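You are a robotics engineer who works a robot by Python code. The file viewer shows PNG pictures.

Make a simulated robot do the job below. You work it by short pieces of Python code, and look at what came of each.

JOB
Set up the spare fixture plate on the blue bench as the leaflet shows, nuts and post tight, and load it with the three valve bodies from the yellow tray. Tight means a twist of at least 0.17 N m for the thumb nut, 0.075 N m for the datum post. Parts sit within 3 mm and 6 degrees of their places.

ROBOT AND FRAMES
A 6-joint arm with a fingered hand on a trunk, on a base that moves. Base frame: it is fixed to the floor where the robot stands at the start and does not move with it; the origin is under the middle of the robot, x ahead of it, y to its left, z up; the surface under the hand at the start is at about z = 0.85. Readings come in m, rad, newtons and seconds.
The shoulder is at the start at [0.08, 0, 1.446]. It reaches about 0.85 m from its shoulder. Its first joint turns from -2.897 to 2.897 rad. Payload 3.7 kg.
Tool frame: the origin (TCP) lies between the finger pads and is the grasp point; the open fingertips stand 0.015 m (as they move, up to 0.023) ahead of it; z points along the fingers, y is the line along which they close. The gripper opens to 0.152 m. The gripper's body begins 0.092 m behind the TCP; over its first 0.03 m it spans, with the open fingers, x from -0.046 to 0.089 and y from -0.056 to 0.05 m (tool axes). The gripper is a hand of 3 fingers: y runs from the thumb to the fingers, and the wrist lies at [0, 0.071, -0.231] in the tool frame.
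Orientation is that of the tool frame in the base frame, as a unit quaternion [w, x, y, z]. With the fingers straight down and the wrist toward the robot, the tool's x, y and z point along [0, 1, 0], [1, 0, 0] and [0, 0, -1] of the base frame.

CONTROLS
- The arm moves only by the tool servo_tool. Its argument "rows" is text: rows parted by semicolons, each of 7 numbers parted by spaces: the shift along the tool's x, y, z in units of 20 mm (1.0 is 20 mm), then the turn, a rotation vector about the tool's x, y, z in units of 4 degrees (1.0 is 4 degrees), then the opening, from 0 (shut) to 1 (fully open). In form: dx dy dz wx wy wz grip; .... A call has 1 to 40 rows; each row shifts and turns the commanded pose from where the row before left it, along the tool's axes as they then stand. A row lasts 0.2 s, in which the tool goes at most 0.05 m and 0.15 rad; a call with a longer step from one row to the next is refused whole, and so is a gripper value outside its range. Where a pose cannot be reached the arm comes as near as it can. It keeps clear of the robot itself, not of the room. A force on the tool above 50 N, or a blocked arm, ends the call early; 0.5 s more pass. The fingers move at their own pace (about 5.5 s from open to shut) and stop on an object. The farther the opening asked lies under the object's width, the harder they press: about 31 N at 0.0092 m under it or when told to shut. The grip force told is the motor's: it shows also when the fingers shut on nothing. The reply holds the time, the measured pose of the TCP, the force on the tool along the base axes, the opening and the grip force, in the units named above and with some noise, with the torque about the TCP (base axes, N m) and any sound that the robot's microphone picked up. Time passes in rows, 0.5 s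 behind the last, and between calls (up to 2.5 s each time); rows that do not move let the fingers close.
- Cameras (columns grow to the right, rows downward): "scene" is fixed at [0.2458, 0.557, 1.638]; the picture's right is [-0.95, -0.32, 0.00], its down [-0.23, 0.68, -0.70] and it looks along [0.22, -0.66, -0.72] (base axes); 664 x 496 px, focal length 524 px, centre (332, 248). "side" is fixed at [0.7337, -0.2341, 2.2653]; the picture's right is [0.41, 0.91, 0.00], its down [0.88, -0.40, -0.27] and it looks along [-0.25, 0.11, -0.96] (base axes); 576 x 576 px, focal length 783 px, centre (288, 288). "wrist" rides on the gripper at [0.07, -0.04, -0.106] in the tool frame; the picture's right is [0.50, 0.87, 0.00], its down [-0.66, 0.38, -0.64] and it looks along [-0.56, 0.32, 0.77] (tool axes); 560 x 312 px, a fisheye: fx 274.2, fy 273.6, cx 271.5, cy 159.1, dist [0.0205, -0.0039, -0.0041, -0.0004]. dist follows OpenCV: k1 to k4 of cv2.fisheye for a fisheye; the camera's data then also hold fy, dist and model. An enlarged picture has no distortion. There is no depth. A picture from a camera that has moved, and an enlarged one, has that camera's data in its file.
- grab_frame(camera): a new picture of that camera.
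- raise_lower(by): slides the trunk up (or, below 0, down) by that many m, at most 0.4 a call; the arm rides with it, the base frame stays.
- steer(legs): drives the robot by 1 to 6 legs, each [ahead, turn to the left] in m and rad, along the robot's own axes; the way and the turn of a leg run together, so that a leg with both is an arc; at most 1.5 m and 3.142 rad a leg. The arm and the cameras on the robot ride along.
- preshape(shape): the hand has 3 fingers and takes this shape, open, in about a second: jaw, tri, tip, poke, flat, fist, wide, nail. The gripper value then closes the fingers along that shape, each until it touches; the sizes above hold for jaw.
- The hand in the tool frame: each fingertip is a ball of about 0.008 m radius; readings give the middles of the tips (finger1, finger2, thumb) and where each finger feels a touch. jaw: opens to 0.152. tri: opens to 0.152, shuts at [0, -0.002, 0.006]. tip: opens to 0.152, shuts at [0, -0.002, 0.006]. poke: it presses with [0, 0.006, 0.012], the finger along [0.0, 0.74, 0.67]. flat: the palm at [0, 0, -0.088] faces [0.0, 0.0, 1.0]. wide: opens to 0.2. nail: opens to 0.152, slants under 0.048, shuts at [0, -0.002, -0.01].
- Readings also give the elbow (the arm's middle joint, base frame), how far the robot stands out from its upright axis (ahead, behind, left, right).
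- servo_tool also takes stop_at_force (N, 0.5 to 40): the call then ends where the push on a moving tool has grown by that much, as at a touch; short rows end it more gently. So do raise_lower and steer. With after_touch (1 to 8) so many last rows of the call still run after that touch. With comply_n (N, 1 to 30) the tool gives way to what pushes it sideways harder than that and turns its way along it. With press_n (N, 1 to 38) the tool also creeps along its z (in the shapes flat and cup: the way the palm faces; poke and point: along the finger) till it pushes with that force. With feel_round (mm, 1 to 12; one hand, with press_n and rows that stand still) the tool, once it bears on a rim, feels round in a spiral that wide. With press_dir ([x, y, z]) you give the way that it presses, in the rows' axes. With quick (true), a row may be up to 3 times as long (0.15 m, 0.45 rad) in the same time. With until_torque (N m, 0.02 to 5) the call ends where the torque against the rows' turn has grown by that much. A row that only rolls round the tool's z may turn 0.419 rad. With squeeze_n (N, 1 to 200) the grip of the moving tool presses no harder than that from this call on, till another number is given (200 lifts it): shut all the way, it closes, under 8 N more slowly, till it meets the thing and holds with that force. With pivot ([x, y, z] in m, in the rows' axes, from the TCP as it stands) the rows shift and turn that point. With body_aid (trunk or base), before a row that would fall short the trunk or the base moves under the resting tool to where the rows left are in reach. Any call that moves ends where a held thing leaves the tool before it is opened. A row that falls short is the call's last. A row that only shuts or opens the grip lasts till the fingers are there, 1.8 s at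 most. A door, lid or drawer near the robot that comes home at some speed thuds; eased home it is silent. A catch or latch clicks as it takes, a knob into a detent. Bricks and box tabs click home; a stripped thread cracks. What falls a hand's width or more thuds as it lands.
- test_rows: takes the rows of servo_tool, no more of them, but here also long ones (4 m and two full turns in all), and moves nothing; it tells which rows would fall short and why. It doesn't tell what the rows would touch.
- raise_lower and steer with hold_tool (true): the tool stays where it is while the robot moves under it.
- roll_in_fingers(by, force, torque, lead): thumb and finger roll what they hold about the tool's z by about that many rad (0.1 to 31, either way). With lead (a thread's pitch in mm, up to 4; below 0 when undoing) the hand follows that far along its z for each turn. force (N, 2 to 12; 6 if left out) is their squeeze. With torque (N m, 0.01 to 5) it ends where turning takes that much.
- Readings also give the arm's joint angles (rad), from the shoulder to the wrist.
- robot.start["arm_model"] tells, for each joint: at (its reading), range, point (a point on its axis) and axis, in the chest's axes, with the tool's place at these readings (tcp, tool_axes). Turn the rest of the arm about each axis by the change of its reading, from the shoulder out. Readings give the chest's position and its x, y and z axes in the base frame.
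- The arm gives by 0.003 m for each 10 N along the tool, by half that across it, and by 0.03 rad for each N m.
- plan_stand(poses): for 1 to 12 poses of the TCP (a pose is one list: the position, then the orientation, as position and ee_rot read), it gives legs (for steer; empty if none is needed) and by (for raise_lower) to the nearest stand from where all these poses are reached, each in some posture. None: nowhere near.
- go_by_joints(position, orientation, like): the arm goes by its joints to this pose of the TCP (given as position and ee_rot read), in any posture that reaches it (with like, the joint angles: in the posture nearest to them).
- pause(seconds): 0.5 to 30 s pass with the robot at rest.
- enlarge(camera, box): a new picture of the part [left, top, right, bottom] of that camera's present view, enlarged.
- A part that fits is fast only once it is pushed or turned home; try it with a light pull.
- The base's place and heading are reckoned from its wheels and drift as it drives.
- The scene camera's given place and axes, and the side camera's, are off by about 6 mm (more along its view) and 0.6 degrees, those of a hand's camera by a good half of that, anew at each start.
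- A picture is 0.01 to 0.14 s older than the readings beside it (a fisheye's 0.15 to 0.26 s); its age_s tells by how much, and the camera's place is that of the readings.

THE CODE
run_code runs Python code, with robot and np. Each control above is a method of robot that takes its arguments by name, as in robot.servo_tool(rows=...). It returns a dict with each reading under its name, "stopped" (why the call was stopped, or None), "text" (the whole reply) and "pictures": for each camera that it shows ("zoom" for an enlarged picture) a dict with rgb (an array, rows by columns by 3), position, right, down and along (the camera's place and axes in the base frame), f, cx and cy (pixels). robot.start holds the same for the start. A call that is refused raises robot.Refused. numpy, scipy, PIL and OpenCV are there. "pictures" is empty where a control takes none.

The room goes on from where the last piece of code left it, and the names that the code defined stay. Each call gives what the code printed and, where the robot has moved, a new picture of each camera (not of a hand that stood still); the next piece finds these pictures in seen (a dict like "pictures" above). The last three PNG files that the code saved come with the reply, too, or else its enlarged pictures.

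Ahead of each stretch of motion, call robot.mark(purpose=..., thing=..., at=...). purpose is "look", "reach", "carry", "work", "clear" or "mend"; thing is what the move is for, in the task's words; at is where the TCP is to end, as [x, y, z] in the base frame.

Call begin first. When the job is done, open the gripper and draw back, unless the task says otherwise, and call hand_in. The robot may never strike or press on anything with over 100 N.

Request:
begin()

```text
The code runs in /workdir/runs/start0.
t: 0.0
position: [0.5353, -0.0385, 0.9227]
ee_rot: [0.0, 0.707, 0.707, 0.0]
wrist_force: [0.8, -0.6, 0.3]
torque: [0.0, -0.02, 0.03]
grip_width: 0.1519
grip_force: 0.1
shape: jaw
fingertips: [[0.0734, 0.0422, 0.0068], [-0.0729, 0.0415, 0.0058], [-0.0009, -0.084, 0.0052]]
joint angles: [0.072, 0.874, 0.0, 0.438, -0.051, -2.011, -0.077]
elbow: [0.3631, -0.0191, 1.252]
trunk travel left (down, up): [-0.806, 0.034]
robot x, y, heading: [-0.0026, 0.0018, -0.0]
stands out: [0.66, 0.268, 0.304, 0.304]
chest position: [-0.0002, 0.0, 1.4449]
chest axes: [[1.0, 0.0, 0.0], [0.0, 1.0, 0.0], [0.0, 0.0, 1.0]]
at 0 s; pictures: scene, wrist, side
```

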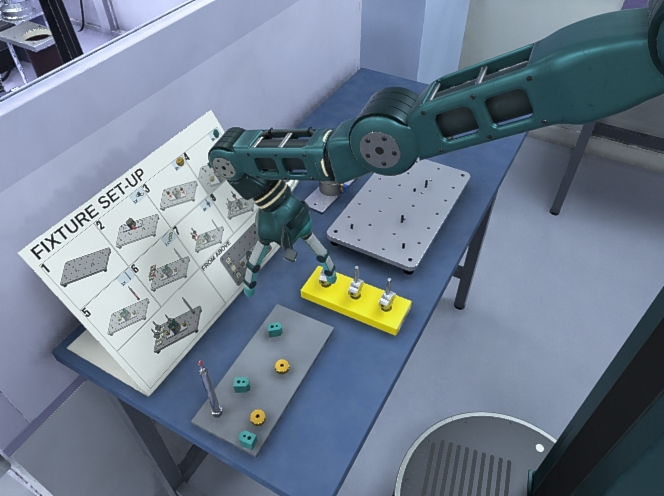

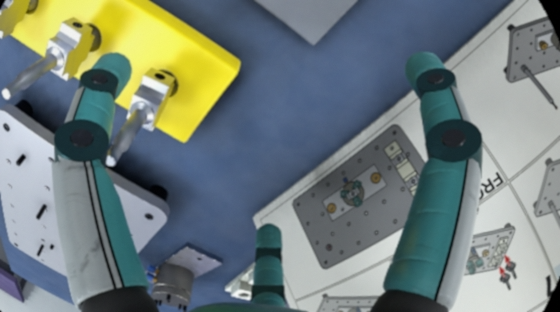

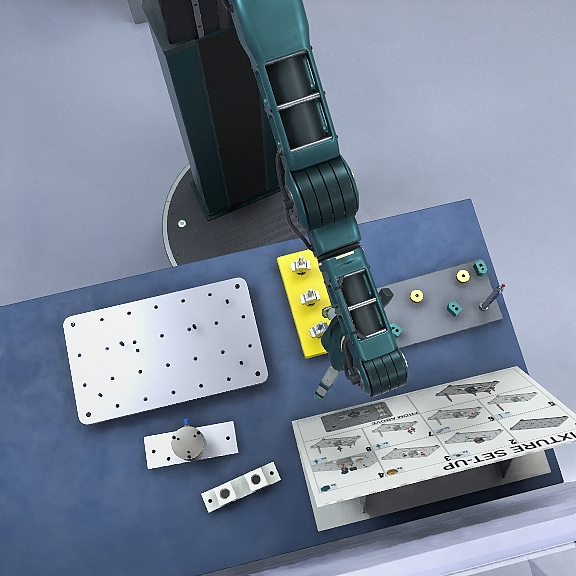

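```python
from PIL import Image
import cv2
def save(p, name, scale=1):
    im = Image.fromarray(p['rgb'])
    if scale!=1: im = im.resize((int(im.width*scale), int(im.height*scale)), Image.LANCZOS)
    im.save(name)
print(robot.start.keys())
print(robot.start['arm_model'])
r = robot.enlarge(camera='scene', box=[10,100,310,400])
z = r['pictures']['zoom']; print({k:v for k,v in z.items() if k!='rgb'}, z['rgb'].shape)
save(z,'a.png')
r = robot.enlarge(camera='side', box=[285,350,576,530])
z = r['pictures']['zoom']; print({k:v for k,v in z.items() if k!='rgb'}, z['rgb'].shape)
Image.fromarray(z['rgb']).rotate(180).save('b.png')
```

```text
dict_keys(['stopped', 'text', 't', 'position', 'ee_rot', 'wrist_force', 'torque', 'grip_width', 'grip_force', 'shape', 'fingertips', 'joint angles', 'elbow', 'trunk travel left (down, up)', 'robot x, y, heading', 'stands out', 'chest position', 'chest axes', 'pictures', 'arm_model'])
{'at': [0.07121, 0.87511, 0.0, 0.43843, -0.05044, -2.0101, -0.0761], 'range': [[-2.86234, 2.86234], [-1.15192, 2.16421], [0.0, 0.0], [0.03491, 2.56563], [-2.86234, 2.86234], [-2.00713, 0.95993], [-3.00197, 3.00197]], 'point': [[0.0799, 0.0, 0.0983], [0.0799, 0.0, 0.0001], [0.1583, -0.0056, -0.0656], [0.3637, -0.0202, -0.1917], [0.4356, -0.0253, -0.247], [0.6072, -0.0376, -0.2922], [0.5623, -0.0376, -0.3458]], 'axis': [[0.0, 0.0, -1.0], [-0.0711, -0.9975, 0.0], [0.0, 0.0, 0.0], [-0.0711, -0.9975, 0.0], [0.9647, -0.0687, -0.2543], [-0.0582, -0.9971, 0.0488], [-0.6428, 0.0, -0.7661]], 'slides': [False, False, False, False, False, False, False], 'tcp': [0.5366, -0.0375, -0.5228], 'tool_axes': [[0.0, 1.0, 0.0001], [1.0, 0.0, 0.0], [0.0, 0.0001, -1.0]]}
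{'position': array([0.2458, 0.557 , 1.638 ]), 'right': array([-0.9467, -0.3222,  0.    ]), 'down': array([-0.2315,  0.6803, -0.6954]), 'along': array([ 0.224 , -0.6583, -0.7186]), 'f': 866.5, 'cx': 548.9, 'cy': 244.7, 'age_s': 0.104} (496, 664, 3)
{'position': array([ 0.7337, -0.2341,  2.2653]), 'right': array([0.411 , 0.9116, 0.    ]), 'down': array([ 0.8777, -0.3957, -0.2704]), 'along': array([-0.2465,  0.1111, -0.9628]), 'f': 1549.1, 'cx': 5.9, 'cy': 5.9, 'age_s': 0.126} (576, 576, 3)
at 0 s; pictures: a.png, b.png
```

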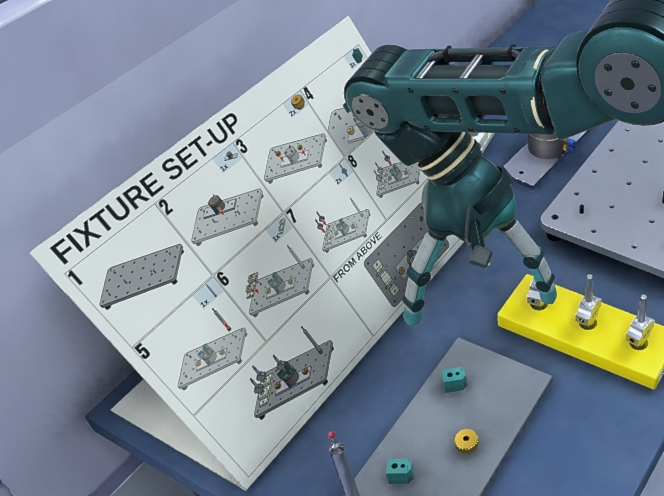

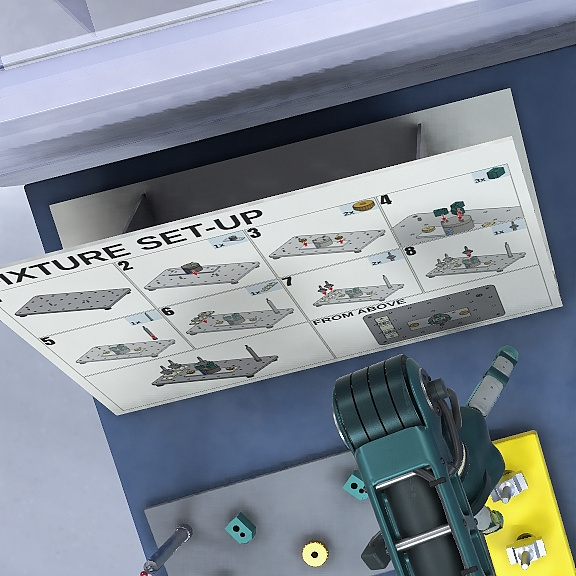

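```python
CAM = {k: robot.start['pictures'][k] for k in ['scene','side']}
for k in CAM: print({a:b for a,b in CAM[k].items() if a!='rgb'})
print({a:b for a,b in robot.start['pictures']['wrist'].items() if a!='rgb'})
def zoom(cam, box):
    return robot.enlarge(camera=cam, box=[int(b) for b in box])['pictures']['zoom']
def mosaic(cam, box, S=6):
    c = CAM[cam]
    H,W = c['rgb'].shape[:2]
    tw, th = W//S, H//S
    x0,y0,x1,y1 = box
    out = np.zeros(((y1-y0)*S,(x1-x0)*S,3),np.uint8)
    F = c['f']*S; CX=(c['cx']-x0)*S; CY=(c['cy']-y0)*S
    for ty in range(y0,y1,th-4):
        for tx in range(x0,x1,tw-4):
            a=min(tx,W-tw); b=min(ty,H-th)
            z = zoom(cam,[a,b,a+tw,b+th])
            s = F/z['f']
            M = np.array([[s,0,CX-s*z['cx']],[0,s,CY-s*z['cy']]])
            w = cv2.warpAffine(z['rgb'],M,(out.shape[1],out.shape[0]),flags=cv2.INTER_CUBIC)
            m = cv2.warpAffine(np.pad(np.ones((z['rgb'].shape[0]-6,z['rgb'].shape[1]-6),np.uint8),3),M,(out.shape[1],out.shape[0]),flags=cv2.INTER_NEAREST)
            out[m>0]=w[m>0]
    d = dict(c); d.update(rgb=out,f=F,cx=CX,cy=CY)
    return d
ms = mosaic('scene',[10,100,310,400])
md = mosaic('side',[285,355,576,515])
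save(ms,'a.png'); Image.fromarray(md['rgb']).rotate(180).save('b.png')
```

```text
{'position': array([0.2458, 0.557 , 1.638 ]), 'right': array([-0.9467, -0.3222,  0.    ]), 'down': array([-0.2315,  0.6803, -0.6954]), 'along': array([ 0.224 , -0.6583, -0.7186]), 'f': 524.1, 'cx': 332.0, 'cy': 248.0, 'age_s': 0.104}
{'position': array([ 0.7337, -0.2341,  2.2653]), 'right': array([0.411 , 0.9116, 0.    ]), 'down': array([ 0.8777, -0.3957, -0.2704]), 'along': array([-0.2465,  0.1111, -0.9628]), 'f': 782.6, 'cx': 288.0, 'cy': 288.0, 'age_s': 0.126}
{'position': array([0.4954, 0.0335, 1.0276]), 'right': array([ 8.657e-01,  5.005e-01, -4.000e-04]), 'down': array([ 0.383 , -0.662 ,  0.6442]), 'along': array([ 0.3221, -0.5579, -0.7649]), 'f': 274.2, 'cx': 271.5, 'cy': 159.1, 'fy': 273.6, 'dist': array([ 0.0205, -0.0039, -0.0041, -0.0004]), 'model': 'fisheye', 'age_s': 0.182}
at 0 s; pictures: a.png, b.png
```

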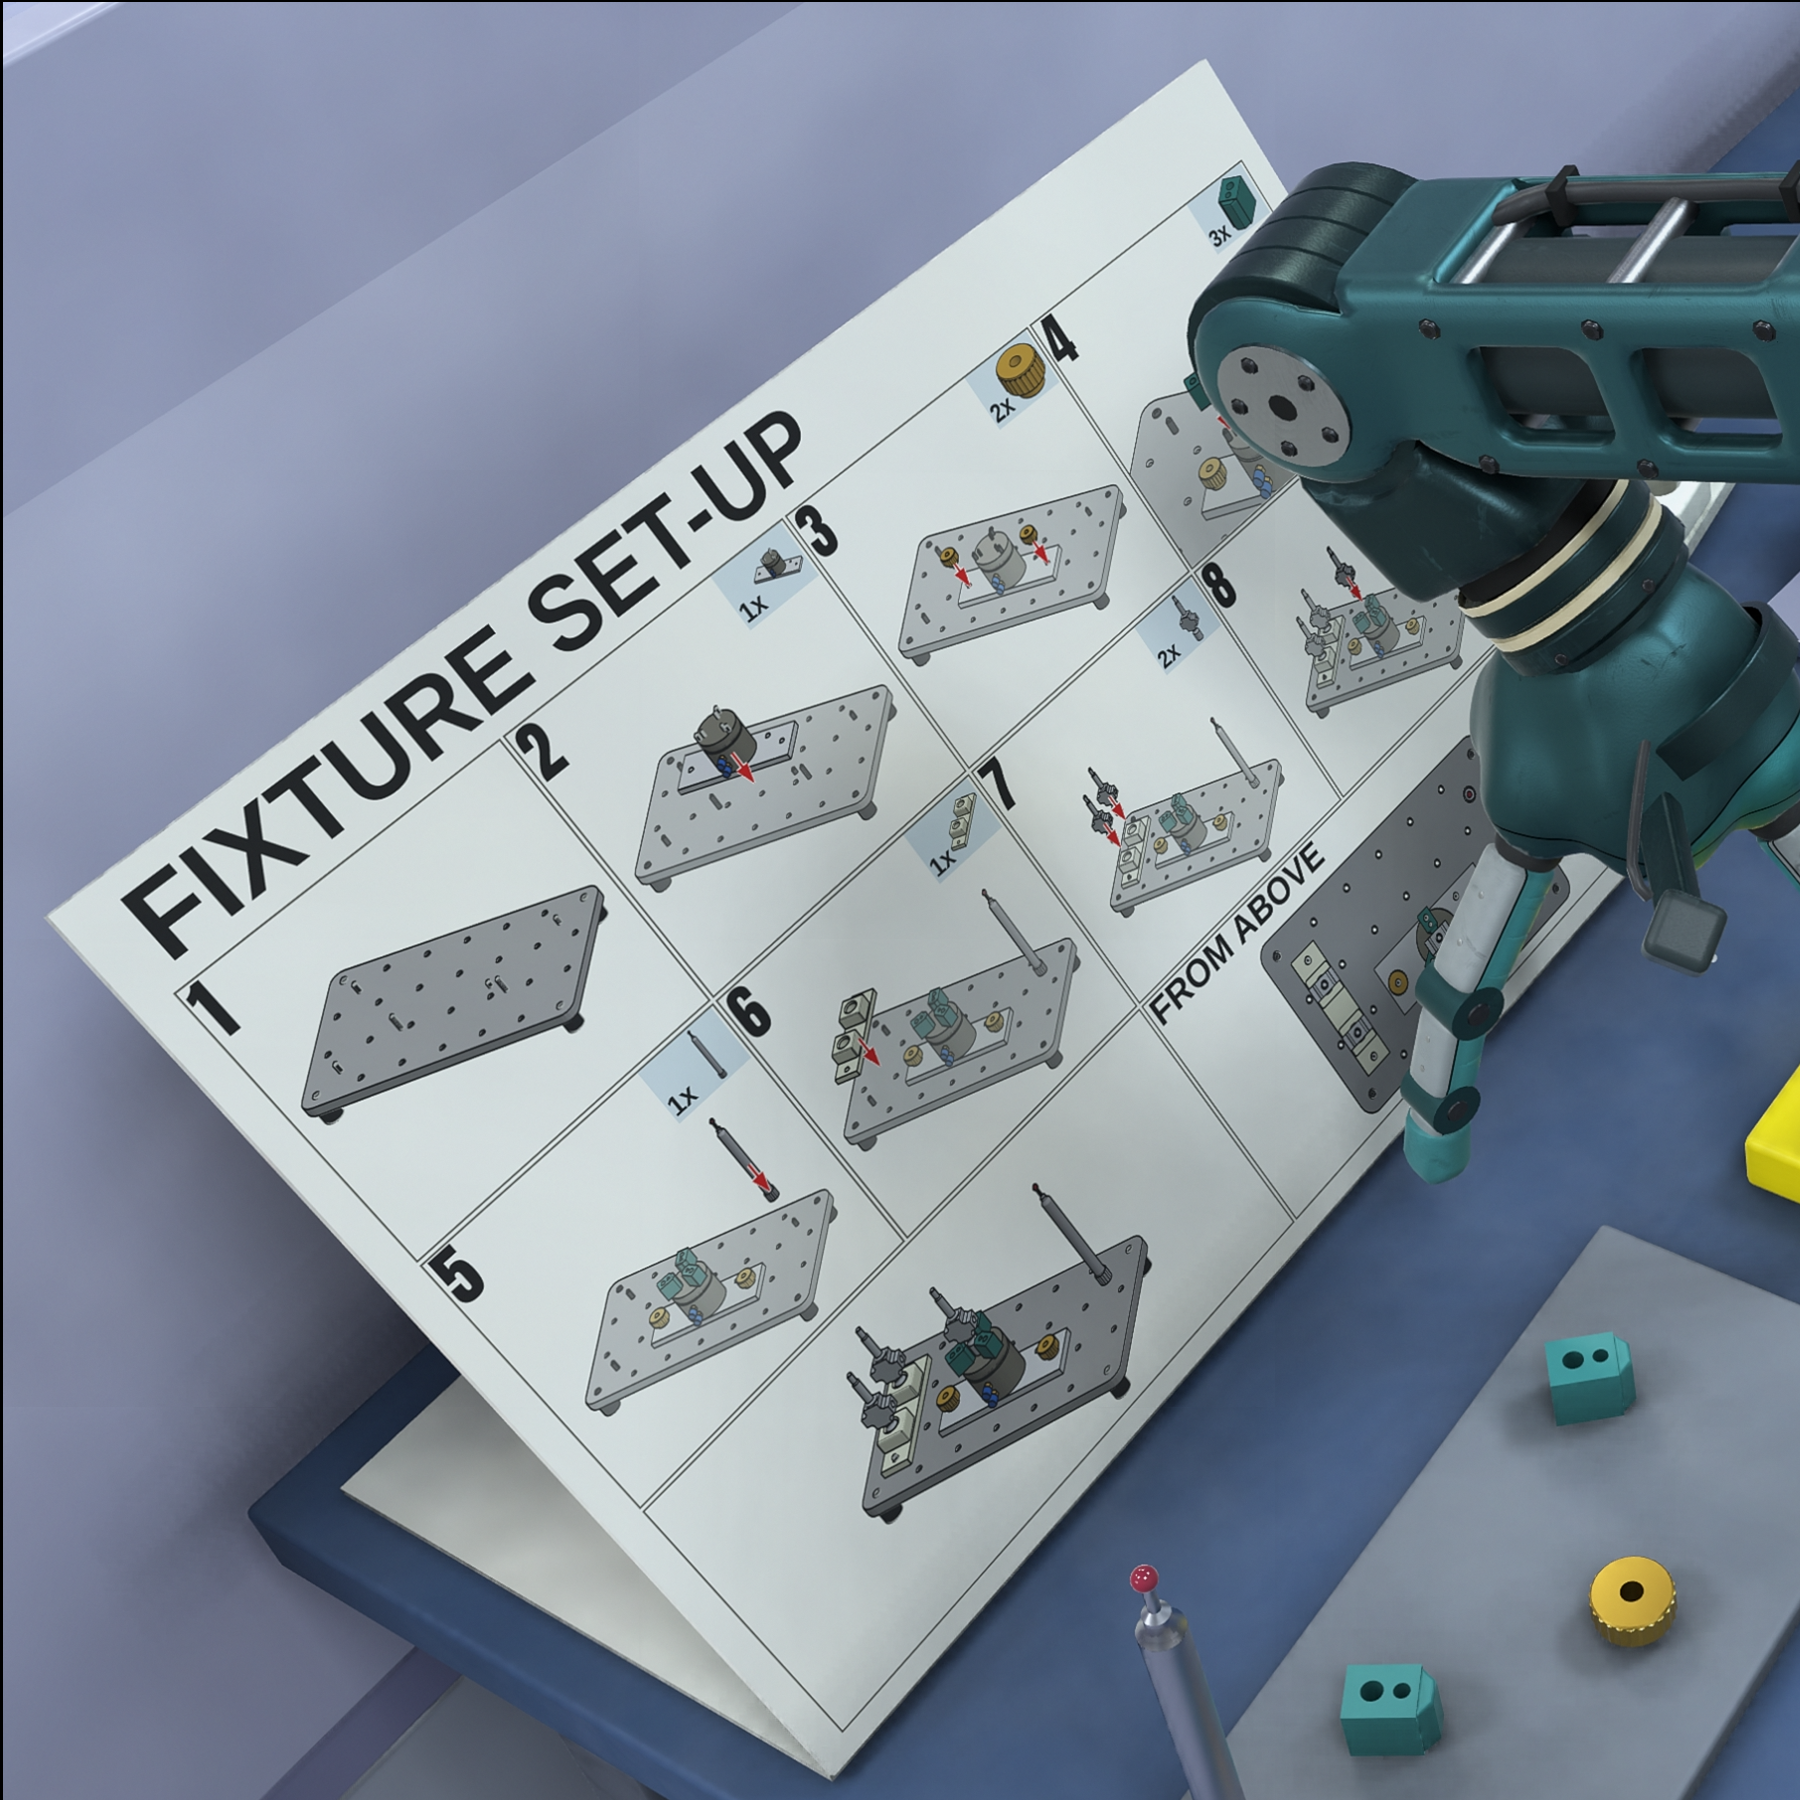

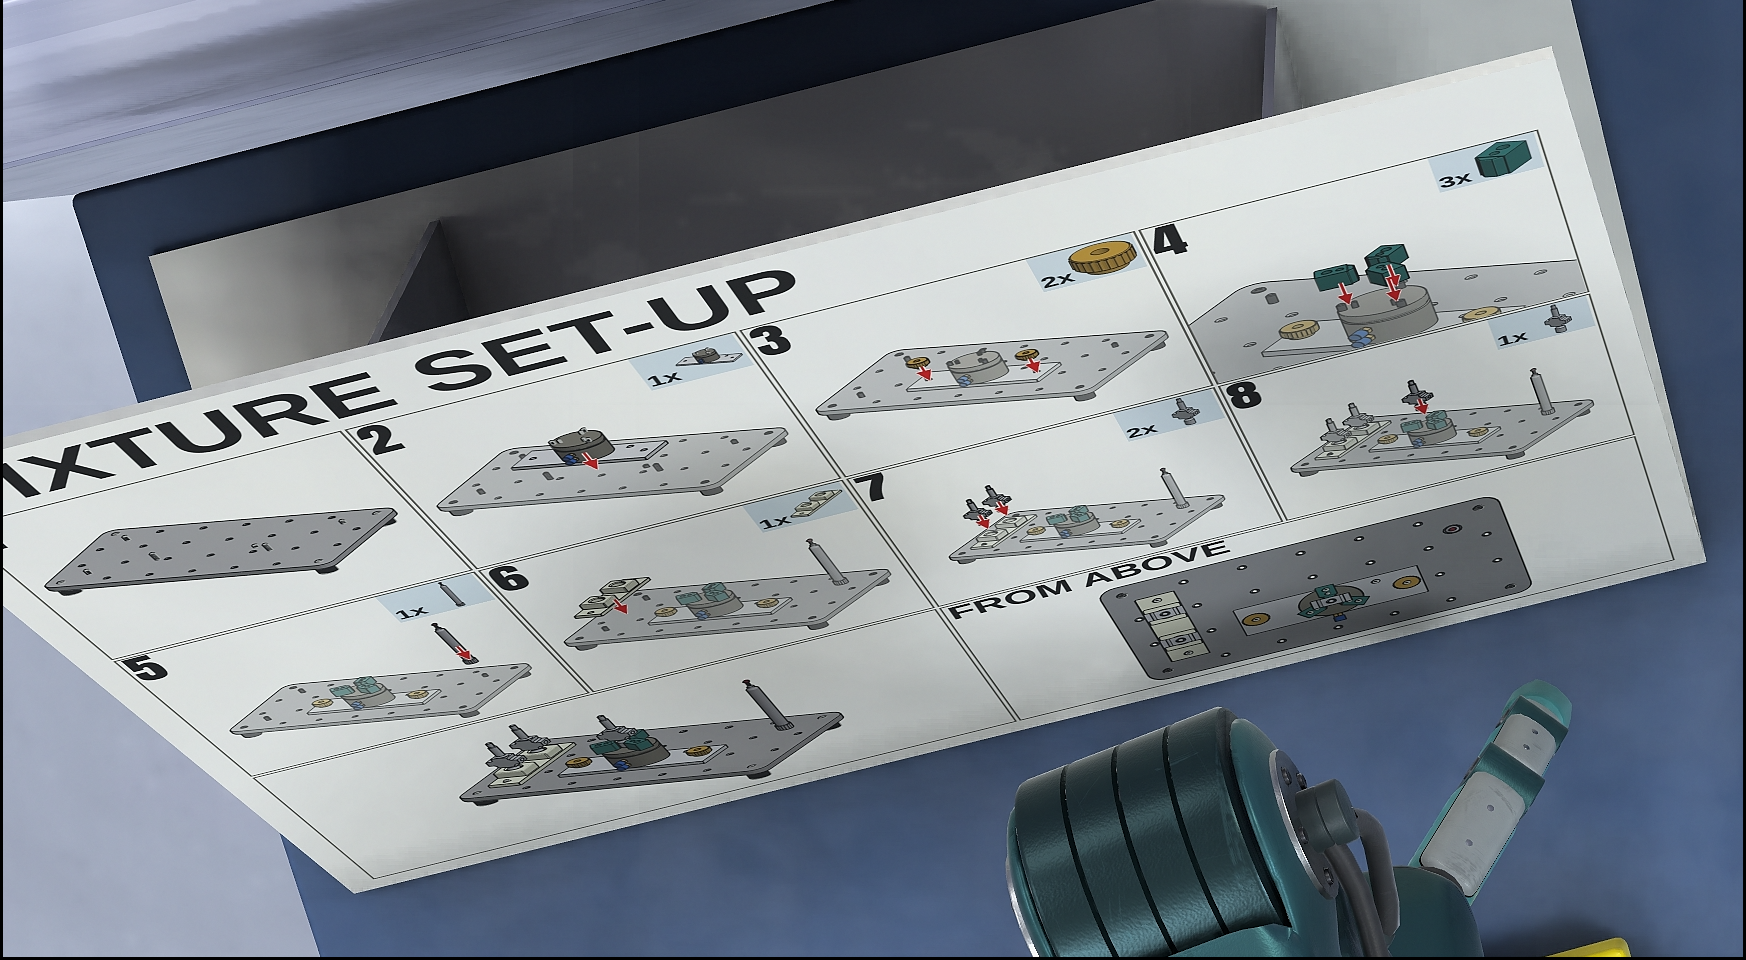

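```python
m1 = mosaic('side',[50,265,300,525])
m2 = mosaic('side',[265,235,525,375])
m3 = mosaic('scene',[290,150,480,345])
save(m1,'a.png'); save(m2,'b.png'); save(m3,'c.png')
```

```text
at 0 s; pictures: a.png, b.png, c.png
```

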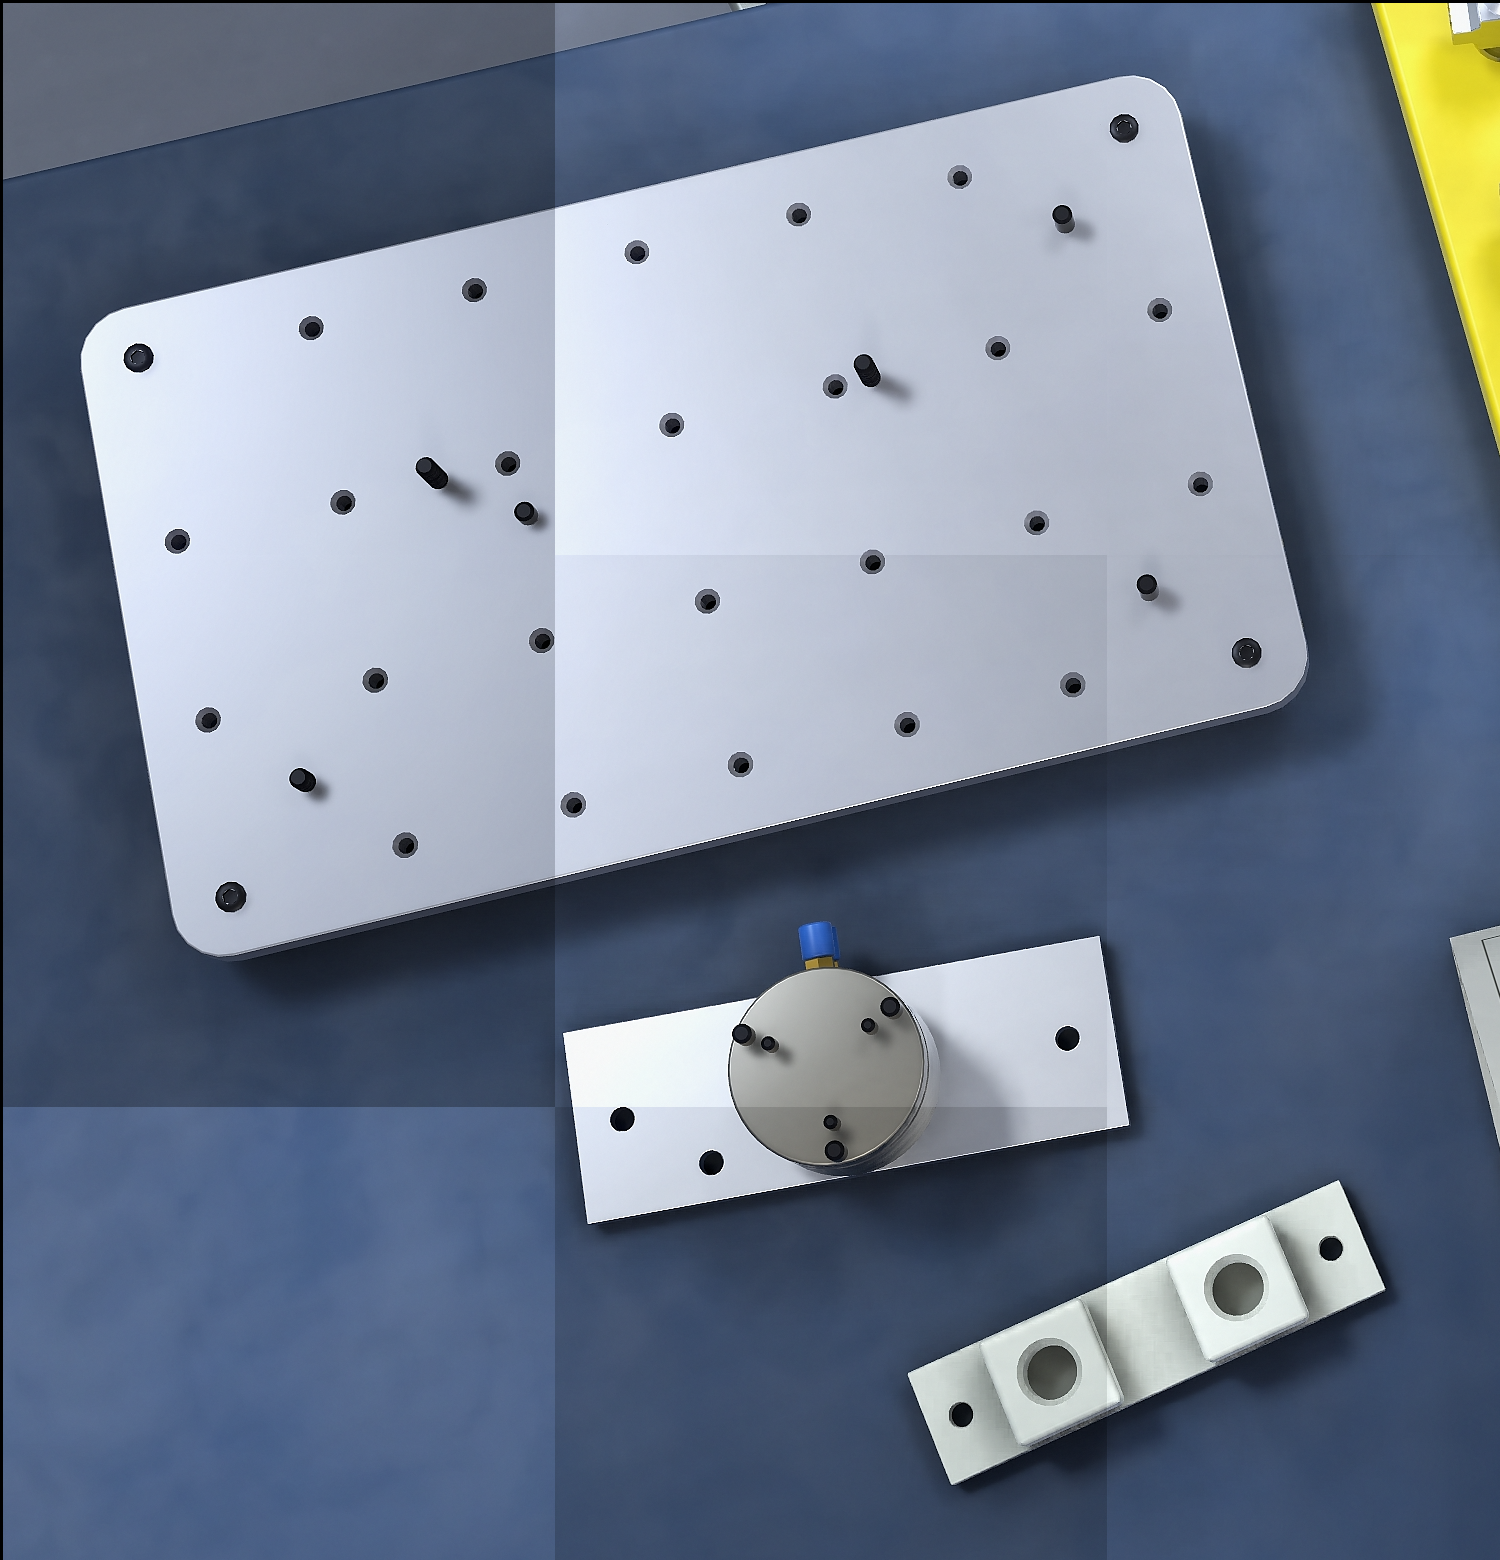

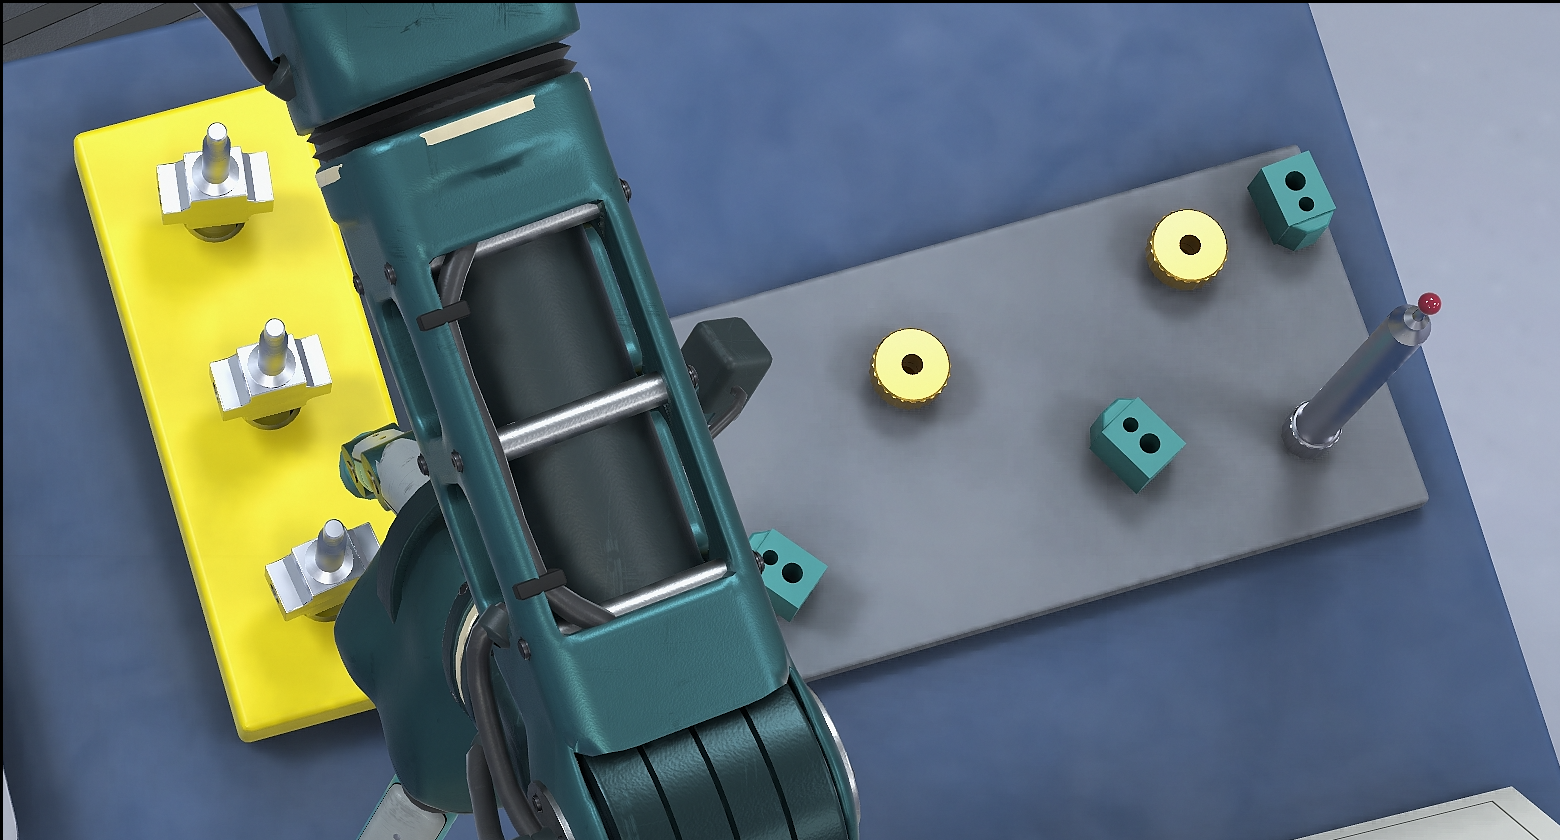

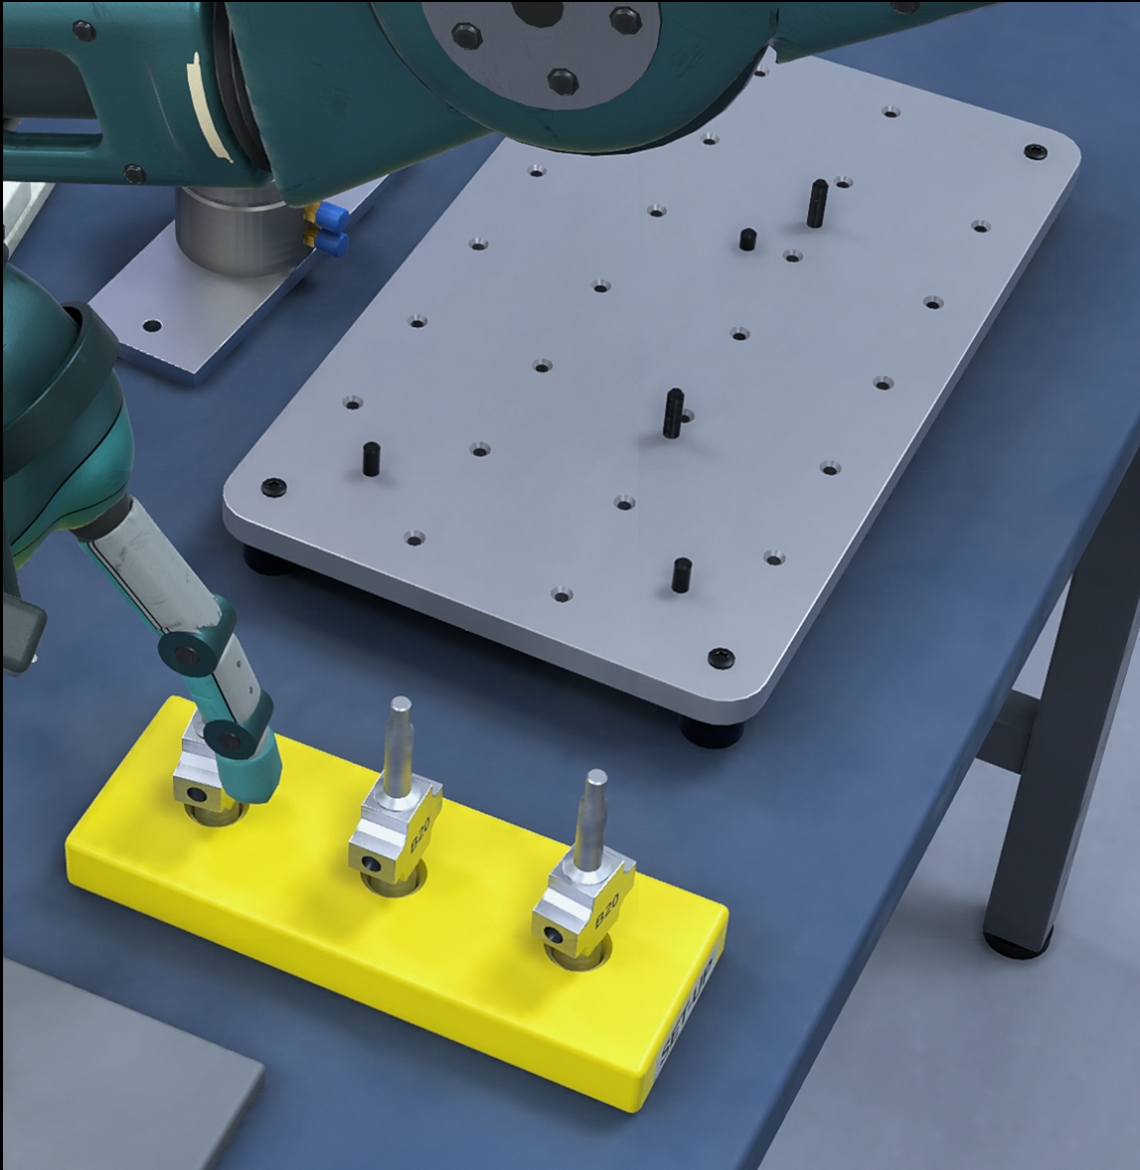

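```python
# rectify leaflet
src_s = np.float32([[176,993],[1242,161],[1296,1219],[843,1731]])
W,H=2000,1250
dst_s = np.float32([[0,0],[W,0],[W/2,H],[0,H]])
Hs = cv2.getPerspectiveTransform(src_s,dst_s)
Ls = cv2.warpPerspective(ms['rgb'],Hs,(W,H),flags=cv2.INTER_CUBIC)
mdr = np.ascontiguousarray(md['rgb'][::-1,::-1])
src_d = np.float32([[342,431],[1537,130],[1674,559],[374,879]])
dst_d = np.float32([[W/4,0],[W,0],[W,H],[0,H]])
Hd = cv2.getPerspectiveTransform(src_d,dst_d)
Ld = cv2.warpPerspective(mdr,Hd,(W,H),flags=cv2.INTER_CUBIC)
Image.fromarray(Ls).save('a.png'); Image.fromarray(Ld).save('b.png')
z = zoom('wrist',[270,115,450,275]); print({k:v for k,v in z.items() if k!='rgb'}, z['rgb'].shape)
save(z,'c.png',2)
```

```text
{'position': array([0.4954, 0.0335, 1.0276]), 'right': array([ 8.657e-01,  5.005e-01, -4.000e-04]), 'down': array([ 0.383 , -0.662 ,  0.6442]), 'along': array([ 0.3221, -0.5579, -0.7649]), 'f': 685.5, 'cx': 3.7, 'cy': 163.6, 'age_s': 0.182} (560, 560, 3)
at 0 s; pictures: a.png, b.png, c.png
```

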